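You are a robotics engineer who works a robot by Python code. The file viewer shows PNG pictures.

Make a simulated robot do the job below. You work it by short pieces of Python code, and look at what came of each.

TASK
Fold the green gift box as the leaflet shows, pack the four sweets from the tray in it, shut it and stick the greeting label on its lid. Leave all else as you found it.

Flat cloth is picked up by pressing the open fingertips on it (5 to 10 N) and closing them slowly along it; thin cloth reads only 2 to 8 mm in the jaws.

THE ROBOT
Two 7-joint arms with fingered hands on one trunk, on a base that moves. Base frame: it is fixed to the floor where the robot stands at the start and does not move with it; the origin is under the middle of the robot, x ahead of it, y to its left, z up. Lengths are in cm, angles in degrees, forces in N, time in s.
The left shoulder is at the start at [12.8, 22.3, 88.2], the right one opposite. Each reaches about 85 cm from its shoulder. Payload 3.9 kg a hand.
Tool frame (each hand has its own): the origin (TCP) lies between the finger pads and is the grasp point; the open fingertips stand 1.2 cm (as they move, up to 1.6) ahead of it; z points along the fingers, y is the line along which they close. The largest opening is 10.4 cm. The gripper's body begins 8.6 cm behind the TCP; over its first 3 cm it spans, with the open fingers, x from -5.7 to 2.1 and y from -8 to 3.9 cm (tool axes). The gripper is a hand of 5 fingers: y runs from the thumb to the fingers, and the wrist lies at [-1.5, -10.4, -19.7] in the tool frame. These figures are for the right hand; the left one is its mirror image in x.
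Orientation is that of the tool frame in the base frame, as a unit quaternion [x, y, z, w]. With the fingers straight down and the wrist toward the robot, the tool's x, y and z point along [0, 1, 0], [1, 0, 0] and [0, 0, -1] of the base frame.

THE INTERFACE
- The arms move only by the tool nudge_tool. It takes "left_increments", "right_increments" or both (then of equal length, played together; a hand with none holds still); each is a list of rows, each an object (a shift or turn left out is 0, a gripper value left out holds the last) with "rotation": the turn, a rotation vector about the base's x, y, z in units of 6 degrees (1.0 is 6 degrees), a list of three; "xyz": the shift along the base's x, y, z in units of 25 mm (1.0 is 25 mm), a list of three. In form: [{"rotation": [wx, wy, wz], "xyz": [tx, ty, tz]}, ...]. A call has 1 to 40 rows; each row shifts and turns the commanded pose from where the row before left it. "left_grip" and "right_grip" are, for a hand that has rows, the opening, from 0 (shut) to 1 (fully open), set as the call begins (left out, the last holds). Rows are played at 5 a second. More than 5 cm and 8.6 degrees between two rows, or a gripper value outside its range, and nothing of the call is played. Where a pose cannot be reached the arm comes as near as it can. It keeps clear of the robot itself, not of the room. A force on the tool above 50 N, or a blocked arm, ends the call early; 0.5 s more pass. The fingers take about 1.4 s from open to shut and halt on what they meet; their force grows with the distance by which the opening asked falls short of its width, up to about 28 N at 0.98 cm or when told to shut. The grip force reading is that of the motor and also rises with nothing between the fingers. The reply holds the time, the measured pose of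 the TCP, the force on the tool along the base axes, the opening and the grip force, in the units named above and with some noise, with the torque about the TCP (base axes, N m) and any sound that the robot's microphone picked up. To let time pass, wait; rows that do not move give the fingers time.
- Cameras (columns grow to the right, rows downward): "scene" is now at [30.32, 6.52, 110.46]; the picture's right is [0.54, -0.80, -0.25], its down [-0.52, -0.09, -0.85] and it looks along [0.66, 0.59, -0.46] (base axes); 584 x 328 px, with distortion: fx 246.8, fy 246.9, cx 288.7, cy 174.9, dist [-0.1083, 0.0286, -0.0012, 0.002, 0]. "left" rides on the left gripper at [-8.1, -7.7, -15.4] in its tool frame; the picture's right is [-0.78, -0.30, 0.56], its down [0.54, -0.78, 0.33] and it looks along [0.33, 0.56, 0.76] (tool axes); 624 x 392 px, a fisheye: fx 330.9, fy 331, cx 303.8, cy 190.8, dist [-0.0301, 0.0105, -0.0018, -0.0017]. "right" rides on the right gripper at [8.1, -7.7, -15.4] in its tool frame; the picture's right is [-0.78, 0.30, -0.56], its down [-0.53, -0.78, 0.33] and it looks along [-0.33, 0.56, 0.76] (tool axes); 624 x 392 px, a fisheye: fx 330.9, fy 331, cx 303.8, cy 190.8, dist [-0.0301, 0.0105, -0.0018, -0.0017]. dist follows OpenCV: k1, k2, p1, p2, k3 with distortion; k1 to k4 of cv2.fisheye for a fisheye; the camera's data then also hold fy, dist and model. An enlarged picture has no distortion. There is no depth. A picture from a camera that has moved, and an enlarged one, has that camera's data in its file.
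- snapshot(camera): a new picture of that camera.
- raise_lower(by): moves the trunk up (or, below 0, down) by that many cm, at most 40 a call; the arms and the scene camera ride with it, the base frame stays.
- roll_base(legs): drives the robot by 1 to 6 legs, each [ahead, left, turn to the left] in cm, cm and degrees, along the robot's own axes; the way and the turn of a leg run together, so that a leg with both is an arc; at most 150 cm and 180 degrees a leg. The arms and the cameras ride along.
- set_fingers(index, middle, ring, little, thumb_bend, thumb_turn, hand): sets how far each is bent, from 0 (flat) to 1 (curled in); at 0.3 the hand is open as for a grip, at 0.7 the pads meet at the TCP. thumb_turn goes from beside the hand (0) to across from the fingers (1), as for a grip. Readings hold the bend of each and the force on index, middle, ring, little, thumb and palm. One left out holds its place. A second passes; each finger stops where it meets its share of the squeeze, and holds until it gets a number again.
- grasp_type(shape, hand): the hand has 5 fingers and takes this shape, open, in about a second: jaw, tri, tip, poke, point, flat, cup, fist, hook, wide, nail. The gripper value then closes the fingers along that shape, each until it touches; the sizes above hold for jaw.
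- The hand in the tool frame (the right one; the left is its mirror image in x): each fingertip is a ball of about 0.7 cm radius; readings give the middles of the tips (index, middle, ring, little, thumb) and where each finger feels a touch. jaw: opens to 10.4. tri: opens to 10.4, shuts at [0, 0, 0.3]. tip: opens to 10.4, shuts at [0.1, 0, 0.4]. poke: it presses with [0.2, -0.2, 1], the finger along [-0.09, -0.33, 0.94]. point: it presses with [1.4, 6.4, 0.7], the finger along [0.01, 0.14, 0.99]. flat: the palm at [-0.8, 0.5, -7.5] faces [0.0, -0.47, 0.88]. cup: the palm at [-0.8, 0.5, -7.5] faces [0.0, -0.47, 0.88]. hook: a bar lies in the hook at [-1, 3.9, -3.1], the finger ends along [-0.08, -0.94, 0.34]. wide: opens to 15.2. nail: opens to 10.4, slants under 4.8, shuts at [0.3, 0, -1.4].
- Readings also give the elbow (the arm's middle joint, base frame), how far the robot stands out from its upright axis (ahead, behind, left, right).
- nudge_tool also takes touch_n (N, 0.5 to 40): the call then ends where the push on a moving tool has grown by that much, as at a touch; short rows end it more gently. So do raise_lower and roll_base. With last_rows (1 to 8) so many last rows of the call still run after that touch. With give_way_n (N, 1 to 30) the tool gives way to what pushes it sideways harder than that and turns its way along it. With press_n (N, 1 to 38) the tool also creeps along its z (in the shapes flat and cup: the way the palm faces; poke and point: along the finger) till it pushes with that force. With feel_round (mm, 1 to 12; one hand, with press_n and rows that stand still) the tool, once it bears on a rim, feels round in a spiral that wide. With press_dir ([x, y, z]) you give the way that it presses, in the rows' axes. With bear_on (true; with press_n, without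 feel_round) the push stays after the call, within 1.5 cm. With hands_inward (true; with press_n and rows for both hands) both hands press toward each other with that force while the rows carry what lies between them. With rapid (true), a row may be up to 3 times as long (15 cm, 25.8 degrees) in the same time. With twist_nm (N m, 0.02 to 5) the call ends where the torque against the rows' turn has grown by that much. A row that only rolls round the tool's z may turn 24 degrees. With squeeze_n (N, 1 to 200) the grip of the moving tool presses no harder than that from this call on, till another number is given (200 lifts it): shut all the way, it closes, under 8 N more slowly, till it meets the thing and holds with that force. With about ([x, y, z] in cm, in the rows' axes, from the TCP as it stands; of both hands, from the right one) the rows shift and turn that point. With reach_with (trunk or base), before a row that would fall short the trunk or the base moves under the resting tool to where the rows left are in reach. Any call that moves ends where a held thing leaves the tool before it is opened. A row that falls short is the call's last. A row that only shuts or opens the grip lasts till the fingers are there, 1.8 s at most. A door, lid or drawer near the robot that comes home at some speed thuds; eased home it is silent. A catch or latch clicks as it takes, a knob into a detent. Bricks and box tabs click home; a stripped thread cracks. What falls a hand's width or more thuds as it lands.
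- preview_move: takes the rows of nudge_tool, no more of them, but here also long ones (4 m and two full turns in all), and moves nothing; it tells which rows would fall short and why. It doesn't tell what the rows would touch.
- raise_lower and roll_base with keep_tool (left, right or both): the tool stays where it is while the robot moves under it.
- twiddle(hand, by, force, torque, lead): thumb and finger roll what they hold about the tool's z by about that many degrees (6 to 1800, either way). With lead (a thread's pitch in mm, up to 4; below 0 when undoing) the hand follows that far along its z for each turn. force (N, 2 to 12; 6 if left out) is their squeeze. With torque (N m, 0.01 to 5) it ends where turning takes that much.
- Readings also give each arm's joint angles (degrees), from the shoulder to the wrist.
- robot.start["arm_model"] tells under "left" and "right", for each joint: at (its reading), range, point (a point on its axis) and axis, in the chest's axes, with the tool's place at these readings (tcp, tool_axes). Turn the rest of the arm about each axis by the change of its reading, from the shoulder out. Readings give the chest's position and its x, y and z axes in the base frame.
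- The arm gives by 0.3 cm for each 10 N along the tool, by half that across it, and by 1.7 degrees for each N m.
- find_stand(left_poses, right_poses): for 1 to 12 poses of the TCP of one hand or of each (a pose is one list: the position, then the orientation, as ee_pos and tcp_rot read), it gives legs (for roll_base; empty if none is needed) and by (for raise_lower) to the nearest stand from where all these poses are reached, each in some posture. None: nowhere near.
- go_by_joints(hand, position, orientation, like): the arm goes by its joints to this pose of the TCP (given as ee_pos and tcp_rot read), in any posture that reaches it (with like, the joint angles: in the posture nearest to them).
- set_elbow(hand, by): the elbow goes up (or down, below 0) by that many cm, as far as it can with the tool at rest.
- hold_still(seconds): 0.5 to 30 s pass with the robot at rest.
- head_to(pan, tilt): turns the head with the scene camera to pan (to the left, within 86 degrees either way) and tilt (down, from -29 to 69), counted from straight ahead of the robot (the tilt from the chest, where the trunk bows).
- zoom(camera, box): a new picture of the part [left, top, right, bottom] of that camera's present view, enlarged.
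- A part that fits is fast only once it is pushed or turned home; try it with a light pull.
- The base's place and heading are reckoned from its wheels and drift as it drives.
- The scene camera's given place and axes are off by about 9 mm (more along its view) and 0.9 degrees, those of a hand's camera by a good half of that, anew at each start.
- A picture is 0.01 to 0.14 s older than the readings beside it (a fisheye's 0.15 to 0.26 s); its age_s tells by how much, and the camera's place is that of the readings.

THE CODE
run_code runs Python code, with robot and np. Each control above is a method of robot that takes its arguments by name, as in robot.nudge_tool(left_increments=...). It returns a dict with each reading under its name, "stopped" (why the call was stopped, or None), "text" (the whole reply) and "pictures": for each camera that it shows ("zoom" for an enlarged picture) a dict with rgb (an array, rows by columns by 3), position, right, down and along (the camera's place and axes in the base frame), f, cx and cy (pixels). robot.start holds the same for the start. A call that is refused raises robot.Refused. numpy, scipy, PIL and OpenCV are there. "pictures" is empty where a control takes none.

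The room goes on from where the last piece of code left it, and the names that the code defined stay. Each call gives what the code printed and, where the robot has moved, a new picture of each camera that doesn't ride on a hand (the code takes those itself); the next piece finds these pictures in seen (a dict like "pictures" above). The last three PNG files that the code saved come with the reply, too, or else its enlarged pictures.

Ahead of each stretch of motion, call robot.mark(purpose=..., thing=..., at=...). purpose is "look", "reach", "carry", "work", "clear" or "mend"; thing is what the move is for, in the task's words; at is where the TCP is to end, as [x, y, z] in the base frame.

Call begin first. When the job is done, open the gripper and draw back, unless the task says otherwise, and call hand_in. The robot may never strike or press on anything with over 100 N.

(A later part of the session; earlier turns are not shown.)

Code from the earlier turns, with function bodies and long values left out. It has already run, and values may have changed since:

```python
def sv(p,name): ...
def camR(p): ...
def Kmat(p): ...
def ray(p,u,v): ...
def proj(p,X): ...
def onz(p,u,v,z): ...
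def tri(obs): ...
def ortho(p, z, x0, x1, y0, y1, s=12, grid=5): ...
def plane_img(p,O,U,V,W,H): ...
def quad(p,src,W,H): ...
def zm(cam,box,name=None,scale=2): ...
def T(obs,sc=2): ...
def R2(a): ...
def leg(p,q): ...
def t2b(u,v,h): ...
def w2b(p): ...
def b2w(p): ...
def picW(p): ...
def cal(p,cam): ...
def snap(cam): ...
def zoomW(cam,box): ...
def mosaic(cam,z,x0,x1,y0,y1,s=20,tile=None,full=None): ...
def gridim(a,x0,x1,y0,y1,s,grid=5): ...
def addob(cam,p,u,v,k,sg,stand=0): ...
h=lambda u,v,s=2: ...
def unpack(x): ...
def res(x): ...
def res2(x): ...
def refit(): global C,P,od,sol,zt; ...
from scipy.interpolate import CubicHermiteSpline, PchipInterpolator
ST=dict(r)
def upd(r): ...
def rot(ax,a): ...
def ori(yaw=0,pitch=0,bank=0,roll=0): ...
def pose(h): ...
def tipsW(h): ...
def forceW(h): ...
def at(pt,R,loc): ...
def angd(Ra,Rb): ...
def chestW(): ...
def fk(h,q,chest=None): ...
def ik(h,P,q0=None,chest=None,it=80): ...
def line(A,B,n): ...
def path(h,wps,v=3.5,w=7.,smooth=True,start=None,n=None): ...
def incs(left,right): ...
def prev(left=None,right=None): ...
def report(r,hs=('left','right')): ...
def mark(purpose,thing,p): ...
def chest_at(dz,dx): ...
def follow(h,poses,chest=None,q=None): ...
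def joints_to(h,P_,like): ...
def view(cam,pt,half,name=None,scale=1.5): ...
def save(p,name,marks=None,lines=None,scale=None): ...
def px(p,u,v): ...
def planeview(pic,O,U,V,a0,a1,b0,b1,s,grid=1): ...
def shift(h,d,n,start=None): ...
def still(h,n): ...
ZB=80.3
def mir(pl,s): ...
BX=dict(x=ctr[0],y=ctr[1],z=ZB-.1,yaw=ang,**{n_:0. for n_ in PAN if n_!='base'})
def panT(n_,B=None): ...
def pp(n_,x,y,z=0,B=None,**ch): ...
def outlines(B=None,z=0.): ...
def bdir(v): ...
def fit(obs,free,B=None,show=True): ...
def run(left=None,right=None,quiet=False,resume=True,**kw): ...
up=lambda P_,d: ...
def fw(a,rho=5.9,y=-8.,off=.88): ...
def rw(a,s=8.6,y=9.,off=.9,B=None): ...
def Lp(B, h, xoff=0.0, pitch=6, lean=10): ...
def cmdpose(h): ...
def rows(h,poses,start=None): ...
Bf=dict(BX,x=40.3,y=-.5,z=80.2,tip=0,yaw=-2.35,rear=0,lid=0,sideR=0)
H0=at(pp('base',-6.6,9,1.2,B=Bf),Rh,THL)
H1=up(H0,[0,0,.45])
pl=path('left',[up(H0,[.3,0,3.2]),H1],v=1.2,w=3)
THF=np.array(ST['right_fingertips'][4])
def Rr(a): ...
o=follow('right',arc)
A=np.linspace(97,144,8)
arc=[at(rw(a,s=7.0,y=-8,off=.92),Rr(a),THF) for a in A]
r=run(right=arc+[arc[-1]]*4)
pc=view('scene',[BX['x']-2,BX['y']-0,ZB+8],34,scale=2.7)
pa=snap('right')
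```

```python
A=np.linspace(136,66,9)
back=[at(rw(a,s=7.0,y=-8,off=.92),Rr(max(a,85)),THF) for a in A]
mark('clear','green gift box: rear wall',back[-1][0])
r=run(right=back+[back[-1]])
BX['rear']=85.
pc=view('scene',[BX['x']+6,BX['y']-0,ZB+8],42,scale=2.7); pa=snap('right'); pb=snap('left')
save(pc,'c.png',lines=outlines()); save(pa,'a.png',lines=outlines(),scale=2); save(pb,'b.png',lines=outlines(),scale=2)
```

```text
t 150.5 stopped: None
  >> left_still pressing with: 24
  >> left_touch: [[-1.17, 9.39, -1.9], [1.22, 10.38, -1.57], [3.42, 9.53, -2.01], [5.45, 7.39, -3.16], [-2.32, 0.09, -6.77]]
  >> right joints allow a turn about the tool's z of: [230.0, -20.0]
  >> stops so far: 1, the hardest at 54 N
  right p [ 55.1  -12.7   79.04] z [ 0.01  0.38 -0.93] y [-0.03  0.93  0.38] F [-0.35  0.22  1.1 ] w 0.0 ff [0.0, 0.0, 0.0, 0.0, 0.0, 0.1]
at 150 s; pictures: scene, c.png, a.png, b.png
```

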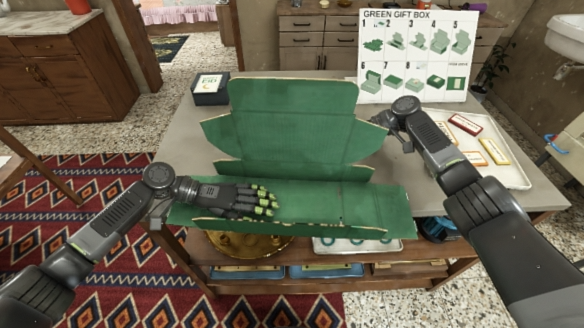

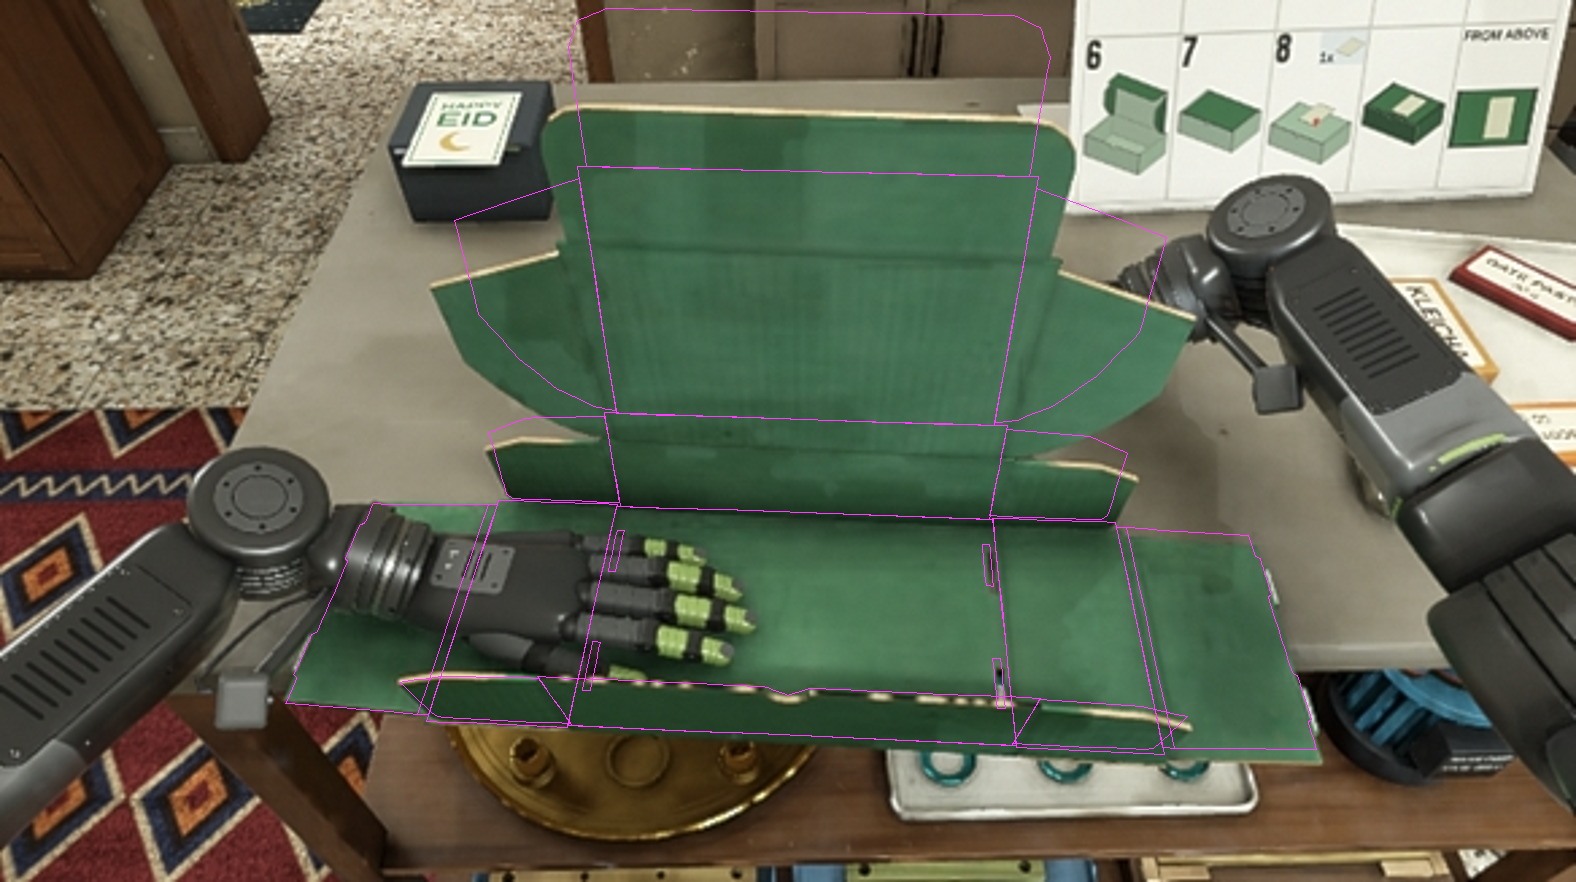

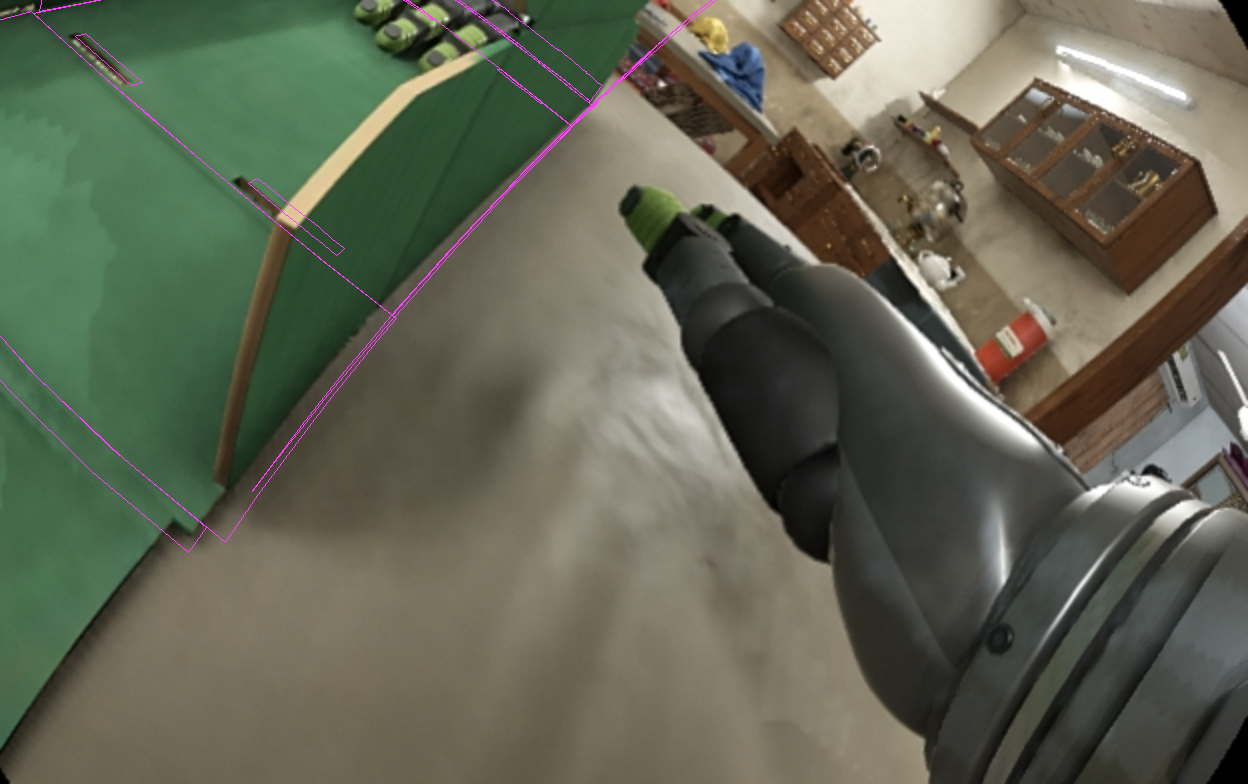

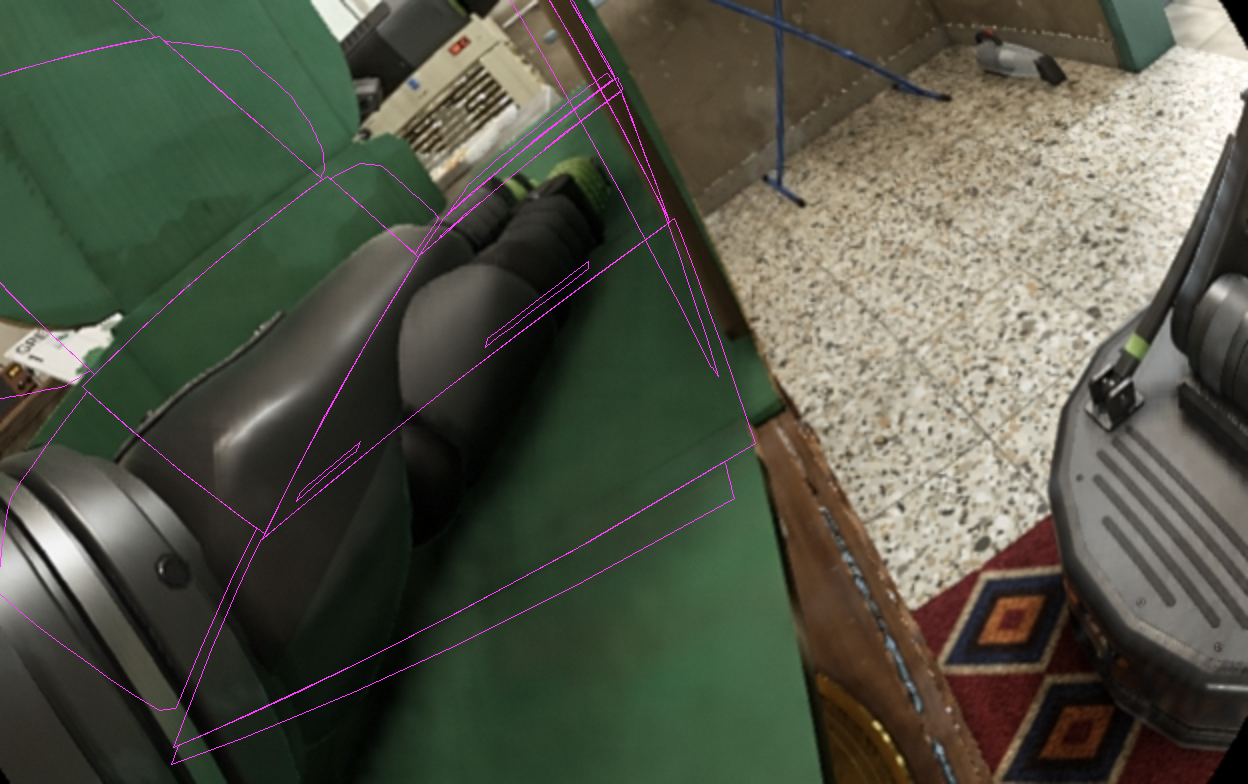

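```python
BX['rear']=100.
fit([(px(pc,1321,763),'inR',-7.3,-28.1,.1),(px(pc,285,699),'inL',-7.3,28.1,.1),(px(pa,100,60),'base',-4.15,-11.52,.1),(px(pc,560,244),'lid',30.9,11.15,.1),(px(pc,1061,260),'lid',30.9,-11.15,.1),(px(pc,603,438),'lid',15.75,11.15,0),(px(pc,1003,460),'lid',15.75,-11.15,0),(px(pa,195,536),'sideR',8,-19.95,.1),(px(pa,285,220),'reR',13.85,-19.25,0),(px(pc,1138,479),'reR',13.85,-19.25,0),(px(pc,486,448),'reL',13.85,19.25,0),(px(pc,1191,727),'feR',-13.85,-19.25,0),(px(pc,399,681),'feL',-13.85,19.25,0),(px(pc,772,692),'front',-15.6,1.1,0)],['x','y','yaw','rear','lid','reR','reL','front','feR','feL'])
FT={'right':np.array(ST['right_fingertips']),'left':np.array(ST['right_fingertips'])*[-1,1,1]}
def earpath(h,which,keys,hgt=3.2,pitch=23,yaw=90,step=11):
    s=1 if h=='left' else -1; nm=which+('L' if s>0 else 'R'); sx=1 if which=='re' else -1
    R=rot('z',BX['yaw'])@ori(-s*yaw,pitch); T=FT[h]@R.T; B=dict(BX); wall='rear' if sx>0 else 'front'
    if sx>0: B[wall]=min(B[wall],92.)
    K=[]
    for ph,f,rad in keys: K.append(pp(nm,sx*(7.87+hgt),s*(11.9+rad),-.85,B=B,**{nm:ph})-T[f])
    ph=[k[0] for k in keys]; f=PchipInterpolator(ph,np.array(K)); out=[]
    for a in np.linspace(ph[0],ph[-1],int(np.ceil((ph[-1]-ph[0])/step))+1):
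        p=f(a); Rp,tp=panT(nm,dict(B,**{nm:a})); loc=(p+T-tp)@Rp; ok=(np.abs(loc[:,1])<19.6)
        d=(-loc[ok,2]).min()-.85; p=p+Rp[:,2]*d; out.append((p,R))
    return out
kre=[(-8,0,4.8),(30,0,5.2),(63,0,5.9),(82,1,5.0),(105,1,5.9),(133,2,5.5)]
kfe=[(-8,3,5.0),(30,3,5.8),(55,2,5.4),(82,1,5.0),(105,1,5.9),(133,0,5.5)]
e1=earpath('right','re',kre); e2=earpath('right','fe',kfe,hgt=3.6)
def loc(X): Rb,tb=panT('base'); return (np.array(X)-tb)@Rb
for e in(e1,e2):
    for P_ in e[::2]+[e[-1]]: print(loc(P_[0]+FT['right']@P_[1].T)[:,:2].round(1).tolist(),(P_[0]+P_[1]@FT['right'][1])[2].round(1))
    o=follow('right',path('right',[e[0]])+e); print([int(x[0][3]) for x in o[-14:]],max(x[1] for x in o),o[-1][3][3],o[-14][3][3])
```

```text
{'x': 39.76, 'y': -0.54, 'yaw': -4.46, 'rear': 101.37, 'lid': -3.38, 'reR': -2.52, 'reL': -2.59, 'front': 78.87, 'feR': -0.06, 'feL': 0.53} res [0.22 0.13 0.21 0.18 0.1  0.65 0.11 0.06 0.24 0.14 0.09 0.01 0.09 0.4 ]
[[9.3, -16.6], [11.6, -15.5], [13.9, -16.5], [16.0, -18.9], [6.5, -21.1]] 83.4
[[7.5, -16.8], [9.8, -15.7], [12.1, -16.7], [14.2, -19.1], [4.7, -21.3]] 83.3
[[5.4, -16.8], [7.7, -15.7], [10.0, -16.7], [12.1, -19.1], [2.6, -21.3]] 83.2
[[3.5, -15.8], [5.8, -14.6], [8.1, -15.6], [10.3, -18.0], [0.7, -20.2]] 83.2
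[[0.9, -14.9], [3.2, -13.7], [5.5, -14.8], [7.6, -17.1], [-1.9, -19.3]] 83.2
[[-0.3, -12.9], [2.0, -11.8], [4.3, -12.8], [6.4, -15.2], [-3.1, -17.4]] 83.2
[[-1.1, -10.4], [1.2, -9.2], [3.5, -10.3], [5.7, -12.6], [-3.9, -14.8]] 83.2
[[-1.4, -8.9], [0.9, -7.8], [3.2, -8.8], [5.3, -11.2], [-4.2, -13.4]] 83.2
[57, 60, 63, 67, 70, 73, 77, 80, 85, 87, 89, 91, 93, 94] 4.7796874181478123e-14 [ 10.14 -44.73  87.59] [ 18.25 -42.19  91.76]
[[-16.9, -14.6], [-14.5, -13.4], [-12.3, -14.4], [-10.1, -16.8], [-19.7, -19.0]] 83.1
[[-15.0, -14.8], [-12.7, -13.7], [-10.4, -14.7], [-8.2, -17.1], [-17.8, -19.3]] 83.4
[[-12.4, -15.3], [-10.1, -14.2], [-7.9, -15.2], [-5.7, -17.6], [-15.3, -19.8]] 83.9
[[-9.0, -15.8], [-6.7, -14.7], [-4.4, -15.7], [-2.3, -18.1], [-11.8, -20.3]] 84.5
[[-6.4, -14.9], [-4.1, -13.7], [-1.9, -14.8], [0.3, -17.1], [-9.2, -19.3]] 84.7
[[-5.3, -12.9], [-3.0, -11.8], [-0.7, -12.8], [1.5, -15.2], [-8.1, -17.4]] 84.9
[[-4.5, -10.3], [-2.1, -9.1], [0.1, -10.2], [2.3, -12.5], [-7.3, -14.7]] 84.8
[[-4.1, -8.8], [-1.8, -7.7], [0.5, -8.7], [2.7, -11.1], [-6.9, -13.3]] 84.6
[121, 120, 118, 116, 114, 110, 107, 105, 103, 102, 102, 102, 102, 102] 7.332718411330423e-14 [  8.17 -45.66  87.54] [ -5.65 -50.01  90.85]
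at 150 s; pictures: none, as the robot has not moved
```

```python
def bl(x,y,z): return pp('base',x,y,z)
Re=e1[0][1]; TR=FT['right']
pre=path('right',[at(bl(10.2,-14,4.6),Re,TR[4]),at(bl(9.2,-21.3,3.5),Re,TR[4]),e1[0]],v=2.5,w=4)
mark('work','green gift box: fold the rear right ear in',e1[-1][0])
r=run(right=pre+e1[1:]+[e1[-1]]*4)
assert not r['stopped']
pa=snap('right'); B_=dict(BX,reR=133,rear=92); save(pa,'a.png',lines=outlines(B_),scale=2)
out=path('right',[at(bl(1.0,-15,3.3),Re,TR[1]),at(bl(-1,-21.6,3.4),Re,TR[1]),at(bl(-8.5,-22.6,3.4),Re,TR[1]),at(bl(-14.6,-20.5,3.2),Re,TR[1]),e2[0]],v=3,w=4)
mark('reach','green gift box: front right ear',e2[0][0])
r=run(right=out)
BX.update(reR=88,rear=93)
pc=view('scene',[BX['x']+2,BX['y']-8,ZB+4],26,scale=2.7); pb=snap('right')
save(pc,'c.png',lines=outlines()); save(pb,'b.png',lines=outlines(),scale=2)
```

```text
t 156.2 stopped: None
  >> left_mean force: [-1.64, -8.28, 24.04]
  >> left_still pressing with: 24
  >> left_touch: [[-1.12, 9.34, -1.99], [1.04, 10.33, -1.5], [3.4, 9.47, -1.91], [5.47, 7.32, -3.06], [-1.99, 0.11, -6.91]]
  >> right_mean force: [5.51, 8.64, 7.28]
  >> right_touch: [[1.31, 9.89, -2.76], -, -, -, -]
  >> right joints allow a turn about the tool's z of: [40.0, -140.0]
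  >> stops so far: 1, the hardest at 54 N
  right p [ 38.28 -17.36  78.12] z [ 0.02  0.43 -0.9 ] y [0.09 0.9  0.43] F [ 5.43 -7.94 10.2 ] w 0.0 ff [11.2, 0.0, 0.0, 0.0, 0.0, 0.5]
t 159.9 stopped: None
  >> left_still pressing with: 24
  >> left_touch: [[-1.22, 9.4, -2.03], [1.07, 10.39, -1.49], [3.25, 9.48, -1.94], [5.48, 7.26, -3.12], [-2.2, 0.1, -6.93]]
  >> right_touch: [[0.65, 7.24, -4.86], [-0.95, 10.69, -1.86], -, -, -]
  >> right joints allow a turn about the tool's z of: [60.0, -170.0]
  >> stops so far: 1, the hardest at 54 N
  right p [ 22.52 -21.74  76.46] z [ 0.04  0.36 -0.93] y [0.06 0.93 0.36] F [ 0.02 -4.84  0.6 ] w 9.6 ff [1.8, 3.7, 0.1, 0.1, 0.0, 0.0]
at 160 s; pictures: scene, a.png, c.png, b.png
```

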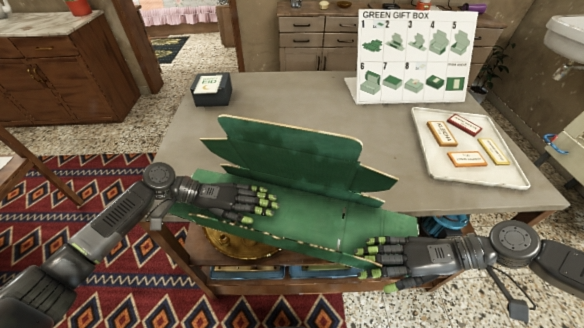

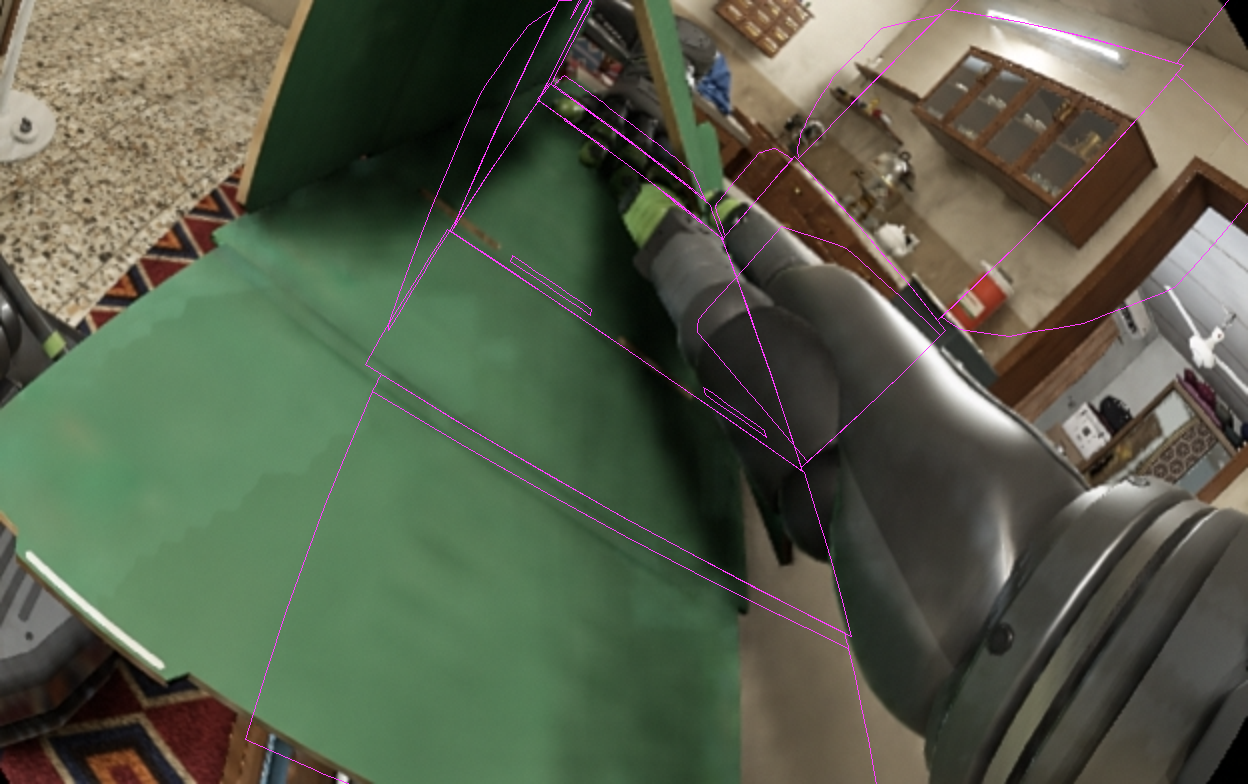

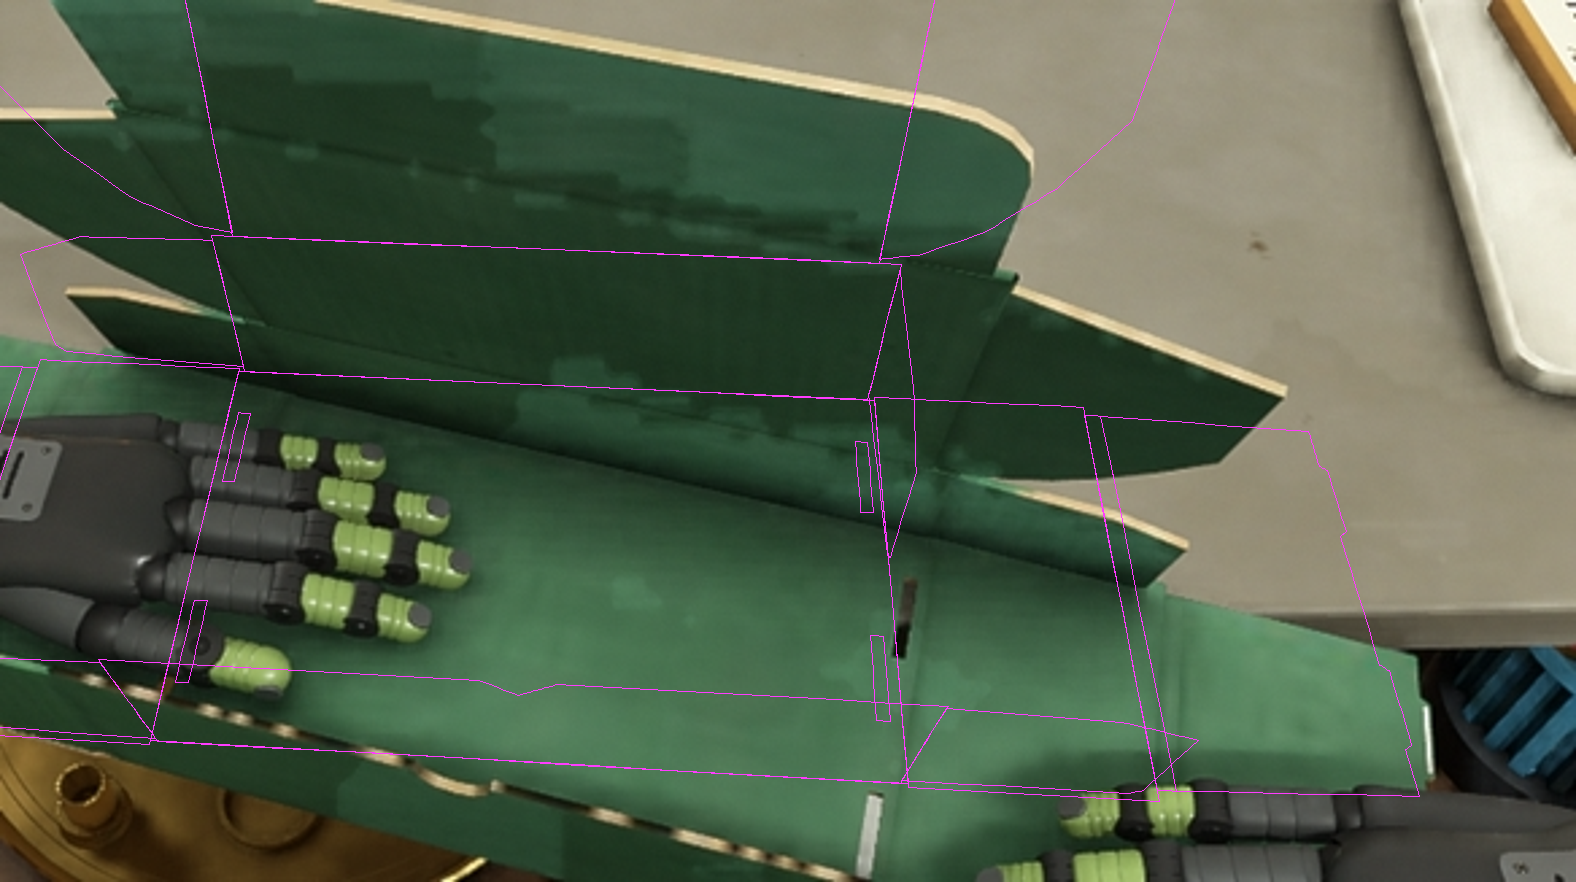

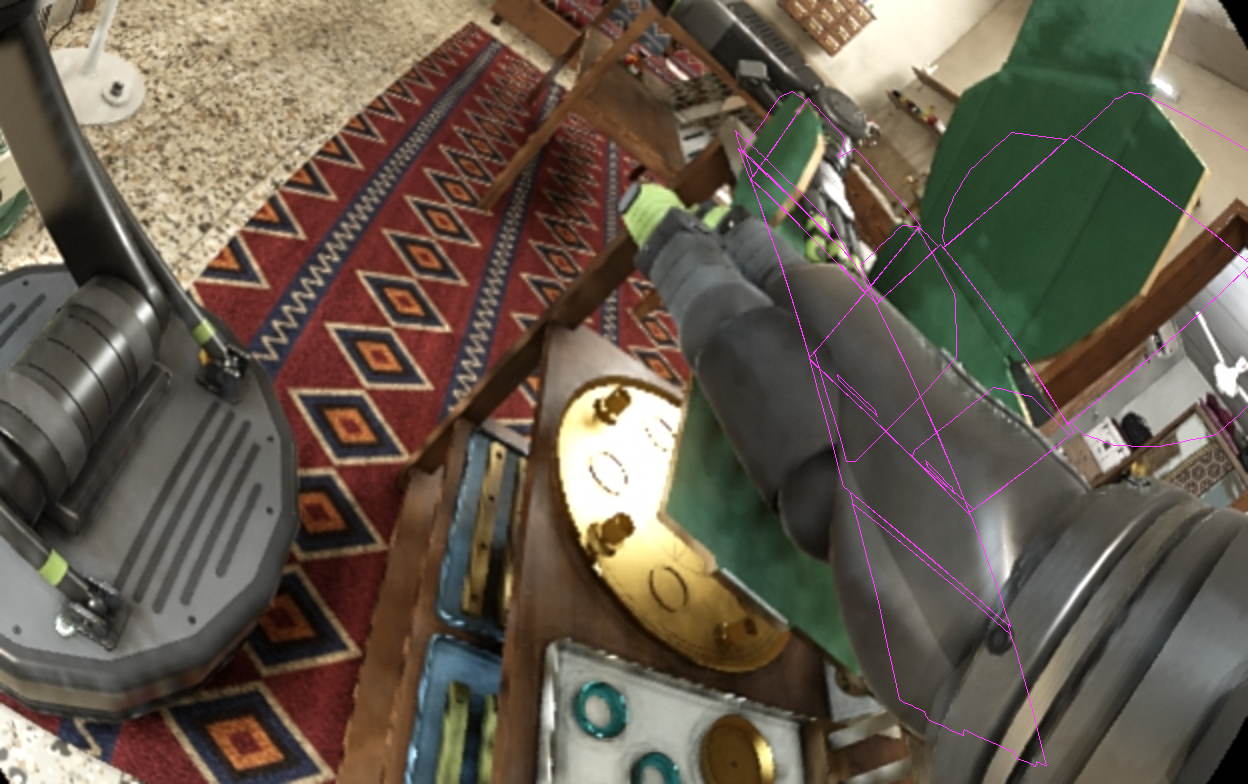

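```python
mark('mend','green gift box: free the right hand',pose('right')[0]+[-2,-8,.5])
p,R=pose('right')
r=run(right=path('right',[(p+[-1.2,-5,.2],R),(p+[-3,-8.5,.6],R)],v=2))
BX.update(x=37,y=-1.5,yaw=-17,rear=112,reR=0)
pc=view('scene',[BX['x']+2,BX['y']-2,ZB+6],40,scale=2.7); pb=snap('right')
save(pc,'c.png',lines=outlines()); save(pb,'b.png',lines=outlines(),scale=2)
```

```text
t 162.3 stopped: None
  >> left_still pressing with: 24
  >> left_touch: [[-1.19, 9.33, -1.98], [1.09, 10.4, -1.51], [3.3, 9.51, -1.94], [5.56, 7.4, -3.32], [-2.08, 0.09, -6.91]]
  >> right joints allow a turn about the tool's z of: [80.0, -140.0]
  >> stops so far: 1, the hardest at 54 N
  right p [ 19.59 -30.32  77.01] z [ 0.05  0.36 -0.93] y [0.06 0.93 0.36] F [-0.61  0.72  0.6 ] w 0.02 ff [0.1, 0.0, 0.0, 0.1, 0.1, 0.1]
at 162 s; pictures: scene, c.png, b.png
```

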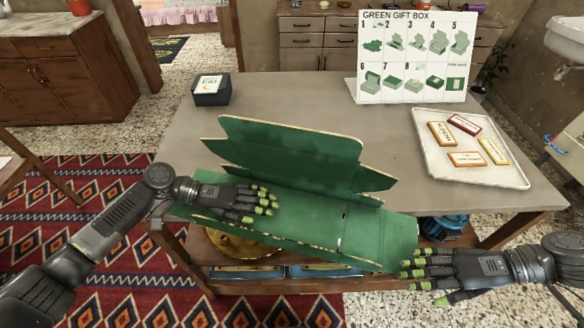

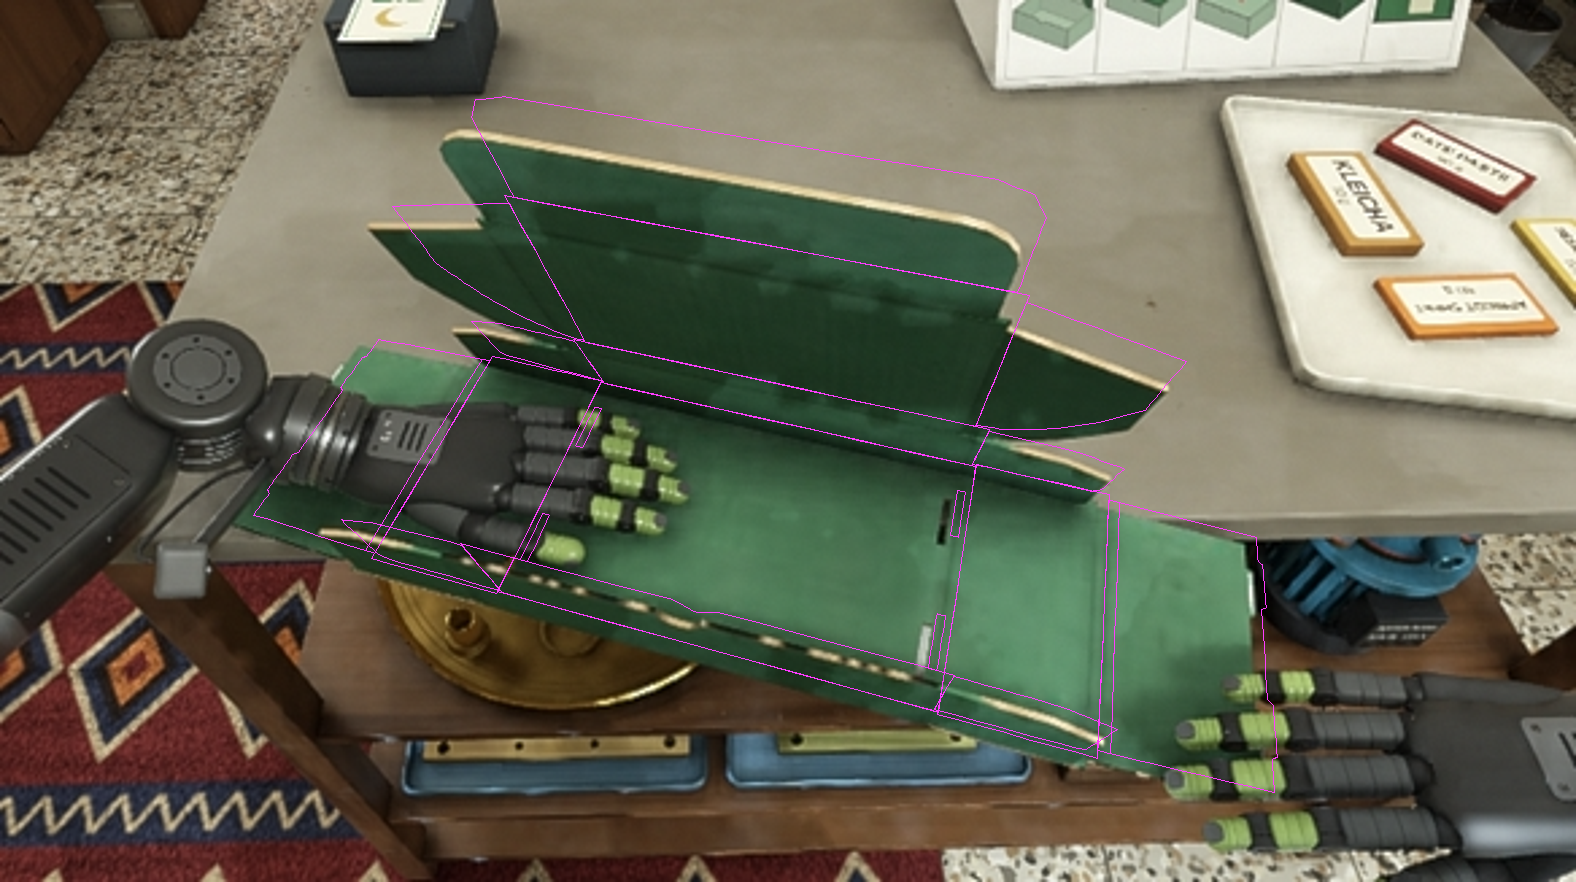

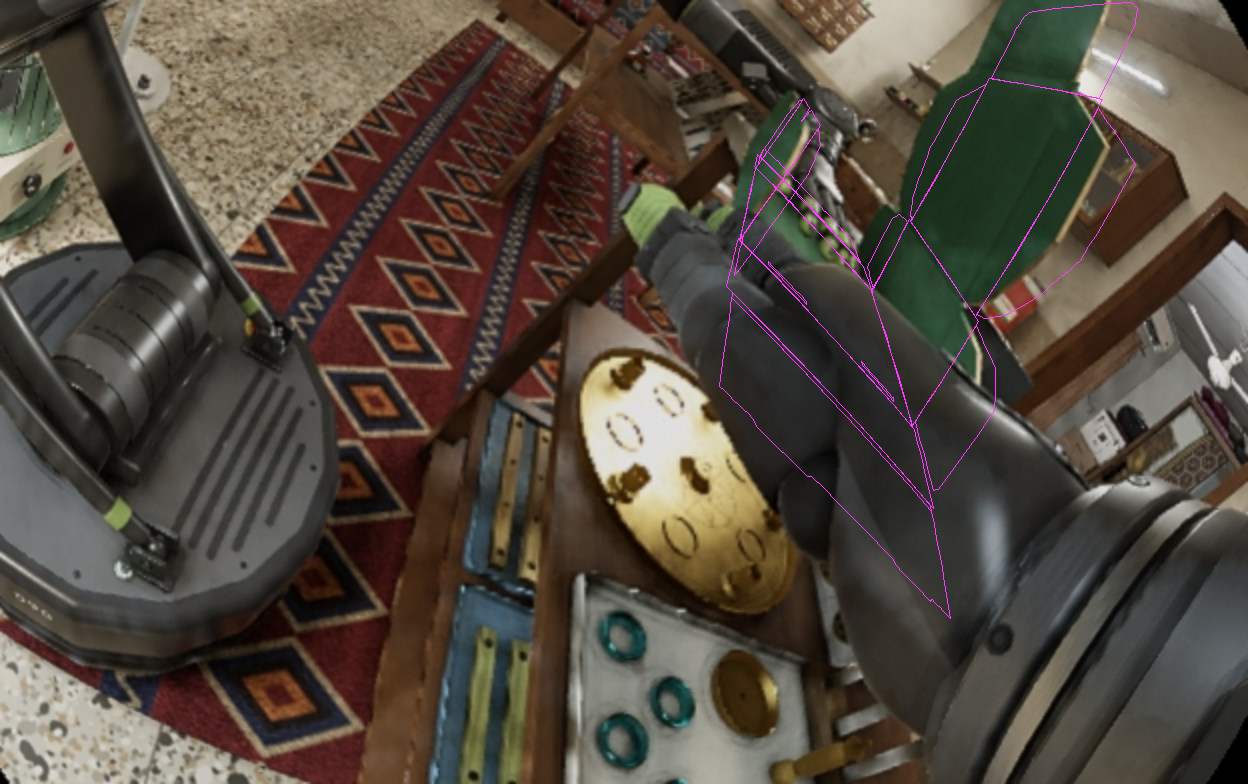

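```python
fit([(px(pc,944,521),'base',4.15,-11.52,.1),(px(pc,1246,546),'inR',7.3,-28.1,.1),(px(pc,358,346),'inL',7.3,28.1,.1),(px(pc,479,220),'lid',30.9,11.15,.1),(px(pc,1009,322),'lid',30.9,-11.15,.1),(px(pc,1111,477),'reR',13.85,-19.25,0),(px(pc,454,330),'reL',13.85,19.25,0),(px(pc,1103,741),'feR',-13.85,-19.25,0),(px(pc,319,532),'feL',-13.85,19.25,0),(px(pc,702,624),'front',-15.6,-1.1,0),(px(pb,1076,92),'lid',30.9,-11.15,0),(px(pb,968,304),'lid',15.75,-11.15,0)],['x','y','yaw','rear','lid','front'])
def Bat(yaw):
    c=pp('base',-1,14); Rz=rot('z',yaw-BX['yaw']); o=c+Rz@(pp('base',0,0)-c); return dict(BX,x=o[0],y=o[1],yaw=yaw)
def Rrel(B,yaw,pitch): return rot('z',B['yaw'])@ori(yaw,pitch)
LIT=TR[3]
w1=at(bl(1.5,-25,3.0),Rrel(BX,84,22),LIT); w2=at(bl(4.2,-17,2.2),Rrel(BX,78,22),LIT); w3=at(bl(5.6,-10.5,1.6),Rrel(BX,74,21),LIT)
push=[at(pp('base',6.5,-10.5,1.6,B=Bat(y_)),Rrel(Bat(y_),74,21),LIT) for y_ in np.linspace(BX['yaw'],1.5,10)]
pr=path('right',[w1,w2,w3],v=2.5,w=4)+push
for W_ in(w1,w2,w3): print(loc(W_[0]+np.vstack([TR,[8.1,-7.7,-15.4]])@W_[1].T).round(1).tolist())
print(loc(tipsW('right')).round(1).tolist(),Bat(1.5)['x'])
o=follow('right',pr); print([int(x[0][3]) for x in o],max(x[1] for x in o),o[-1][3][3]); rr=prev(right=pr)
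```

```text
{'x': 36.43, 'y': -0.63, 'yaw': -16.6, 'rear': 111.73, 'lid': -0.58, 'front': 78.77} res [0.02 0.22 0.24 0.11 0.07 0.08 0.05 0.03 0.1  0.08 0.76 0.11]
[[-4.9, -22.2, 2.7], [-2.5, -21.3, 2.5], [-0.4, -22.6, 2.6], [1.5, -25.1, 3.0], [-8.2, -26.3, 3.3], [-13.9, -42.2, 8.2]]
[[-1.9, -13.5, 1.9], [0.6, -12.9, 1.7], [2.6, -14.3, 1.8], [4.2, -17.1, 2.2], [-5.6, -17.2, 2.5], [-12.9, -32.5, 7.4]]
[[-0.2, -6.5, 1.2], [2.3, -6.1, 1.1], [4.2, -7.7, 1.2], [5.6, -10.6, 1.6], [-4.1, -10.0, 1.9], [-12.5, -24.6, 7.1]]
[[-10.6, -25.7, 2.5], [-8.8, -24.1, 2.5], [-6.3, -24.6, 2.6], [-3.7, -26.4, 3.0], [-12.4, -30.6, 3.2]] 40.857062827462734
[116, 116, 117, 118, 119, 120, 121, 123, 124, 125, 125, 126, 126, 126, 124, 121, 118, 115, 112, 109, 106, 102, 99, 95] 4.9654454789643215e-06 [ 11.37 -46.38  90.44]
PREVIEW every row is in reach
right fingertips at the last pose, as now bent (base frame): [[99.1, 5.5, 81.4], [97.9, 7.6, 81.4], [98.7, 9.9, 81.4], [100.9, 12.3, 81.8], [103.7, 3.0, 82.2]]
at 162 s; pictures: scene
```

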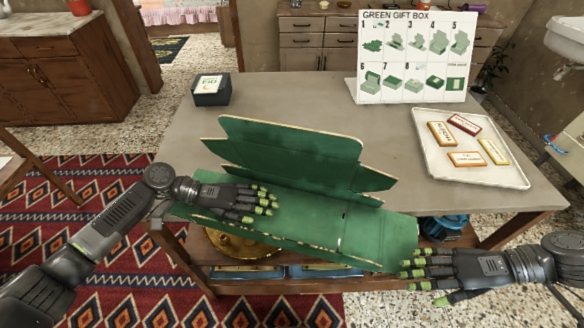

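```python
w3=up(w3,[0,0,.4]); push=[at(pp('base',6.6,-10.5,2.0,B=Bat(y_)),Rrel(Bat(y_),74,21),LIT) for y_ in np.linspace(BX['yaw'],1.5,11)]
mark('mend','green gift box: turn it back onto the table',push[-1][0])
r=run(right=path('right',[w1,w2,w3],v=2.5,w=4),quiet=True); assert not r['stopped']; print(forceW('right'))
r=run(right=push+[push[-1]]*2,touch_n=14)
Bn=Bat(0.); Bn['rear']=100
pc=view('scene',[41,-2,ZB+6],40,scale=2.7); pb=snap('right')
save(pc,'c.png',lines=outlines(Bn)); save(pb,'b.png',lines=outlines(Bn),scale=2)
```

```text
[ 0.57 -0.18 -0.2 ]
t 171.6 stopped: None
  >> left_mean force: [0.95, -0.79, 24.26]
  >> left_still pressing with: 24
  >> left_touch: [[-1.2, 9.45, -2.09], [1.07, 10.41, -1.47], [3.31, 9.49, -2.04], [5.48, 7.36, -3.19], [-2.15, 0.11, -6.81]]
  >> right_mean force: [-0.02, -0.32, 0.52]
  >> right_touch: [-, -, -, [-5.57, 7.4, -3.13], -]
  >> right joints allow a turn about the tool's z of: [20.0, -150.0]
  >> stops so far: 1, the hardest at 54 N
  right p [ 41.05 -15.52  76.09] z [ 0.08  0.35 -0.93] y [0.23 0.9  0.36] F [-0.8   0.47  1.2 ] w 0.02 ff [0.0, 0.0, 0.0, 0.4, 0.0, 0.0]
at 172 s; pictures: scene, c.png, b.png
```

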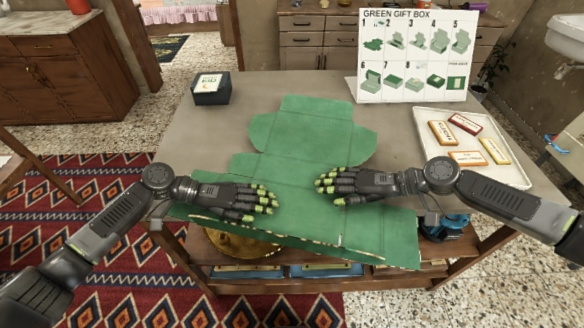

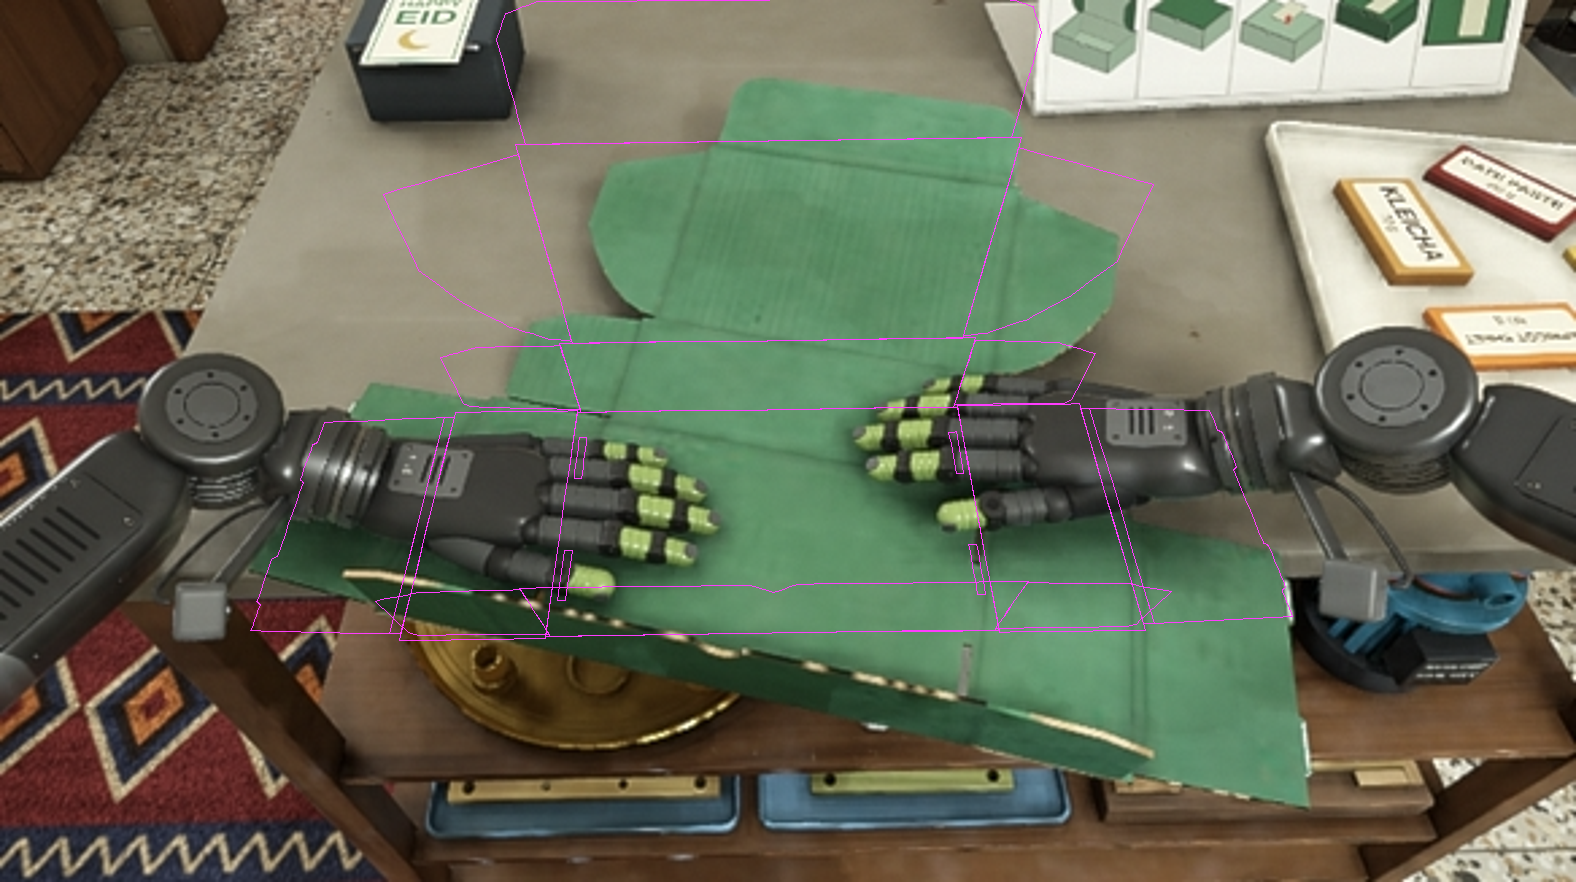

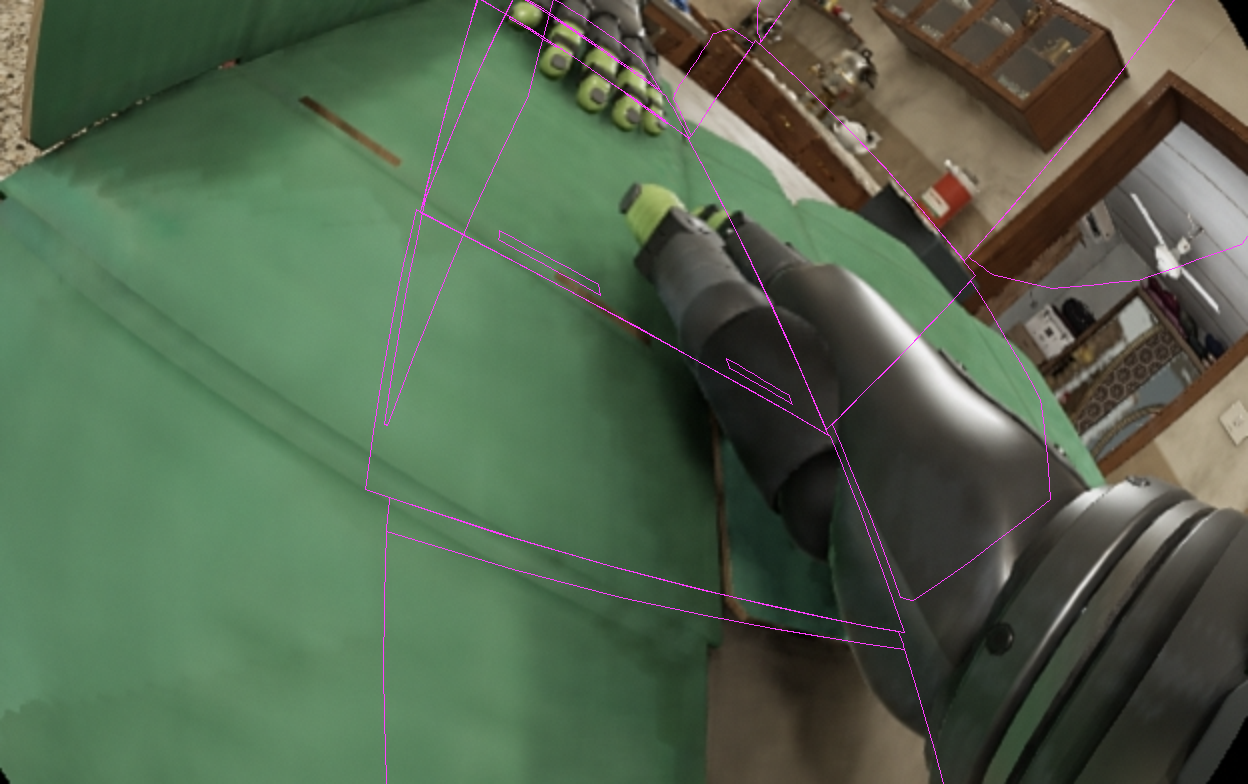

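```python
BX.update(rear=12.)
fit([(px(pc,965,670),'base',-4.15,-11.52,.1),(px(pc,1309,805),'inR',-7.3,-28.1,.1),(px(pc,1277,553),'inR',7.3,-28.1,.1),(px(pc,371,383),'inL',7.3,28.1,.1),(px(pc,711,146),'lid',30.9,11.15,.1),(px(pc,1021,188),'lid',30.9,-11.15,.1),(px(pc,1152,754),'feR',-13.85,-19.25,0),(px(pc,344,574),'feL',-13.85,19.25,0),(px(pb,350,131),'base',-4.15,-11.52,.1),(px(pc,652,317),'lid',15.75,11.15,.1)],['x','y','yaw','rear','lid','front'])
print(loc(tipsW('right')).round(1).tolist())
def Ep(B,x): return at(pp('base',x,-25.0,-.9,B=B),Rrel(B,88,-5),LIT)
wps=[at(bl(7.5,-15,3.8),Rrel(BX,84,20),LIT),at(bl(3,-25,4.5),Rrel(BX,88,16),LIT),at(bl(-7.5,-26.5,5.5),Rrel(BX,88,2),LIT),at(bl(-10,-25.5,3),Rrel(BX,88,-4),LIT),Ep(BX,-9.6)]
pr=path('right',wps,v=2.6,w=5)
for W_ in wps: print(loc(W_[0]+np.vstack([TR,[8.1,-7.7,-15.4]])@W_[1].T).round(1).tolist())
o=follow('right',pr); print([int(x[0][3]) for x in o],max(x[1] for x in o),o[-1][3][3],o[-1][3][5]); rr=prev(right=pr)
```

```text
{'x': 37.02, 'y': -0.62, 'yaw': -14.07, 'rear': 16.0, 'lid': -3.44, 'front': 78.7} res [0.12 0.08 0.16 0.12 0.02 0.09 0.05 0.05 0.21 0.17]
[[6.5, -5.4, 1.7], [8.6, -4.3, 1.6], [10.9, -5.3, 1.6], [13.0, -7.7, 2.0], [3.7, -9.9, 2.4]]
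[[1.1, -12.1, 3.4], [3.5, -11.3, 3.2], [5.6, -12.5, 3.3], [7.5, -15.1, 3.8], [-2.2, -16.2, 4.2], [-7.9, -32.0, 9.6]]
[[-3.6, -22.7, 3.9], [-1.3, -21.7, 3.7], [0.9, -22.7, 3.9], [3.0, -25.1, 4.5], [-6.6, -26.9, 5.0], [-11.2, -42.6, 11.6]]
[[-14.2, -24.4, 4.4], [-11.9, -23.5, 3.9], [-9.6, -24.5, 4.3], [-7.5, -26.6, 5.5], [-17.2, -28.3, 6.5], [-21.7, -41.9, 16.8]]
[[-16.7, -23.5, 1.7], [-14.4, -22.6, 1.1], [-12.2, -23.6, 1.6], [-10.1, -25.6, 3.0], [-19.7, -27.1, 4.2], [-24.1, -39.6, 15.8]]
[[-16.3, -23.0, -2.2], [-14.0, -22.2, -2.8], [-11.8, -23.1, -2.3], [-9.7, -25.1, -0.9], [-19.3, -26.6, 0.3], [-23.7, -38.9, 12.2]]
[99, 103, 107, 111, 114, 114, 114, 113, 113, 117, 123, 129, 134, 138, 142, 144, 144, 142] 0.9650715775778289 [ -5.19 -55.   113.56] [ 13.13 -37.49  96.94]
PREVIEW right hand would fall short: row 15, 16 (row 15: joint 4 at its end (1 is at the shoulder); short by 0.3 cm and 1.0 degrees; the last pose is in reach with the trunk moved by 5.0 cm; with reach_with the robot looks for a place from which the rows are in reach)
right fingertips at the last pose, as now bent (base frame): [[118.2, -15.5, 78.0], [117.2, -13.4, 77.5], [118.0, -11.1, 77.9], [119.9, -8.8, 79.3], [121.9, -18.3, 80.6]]
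at 172 s; pictures: scene
```

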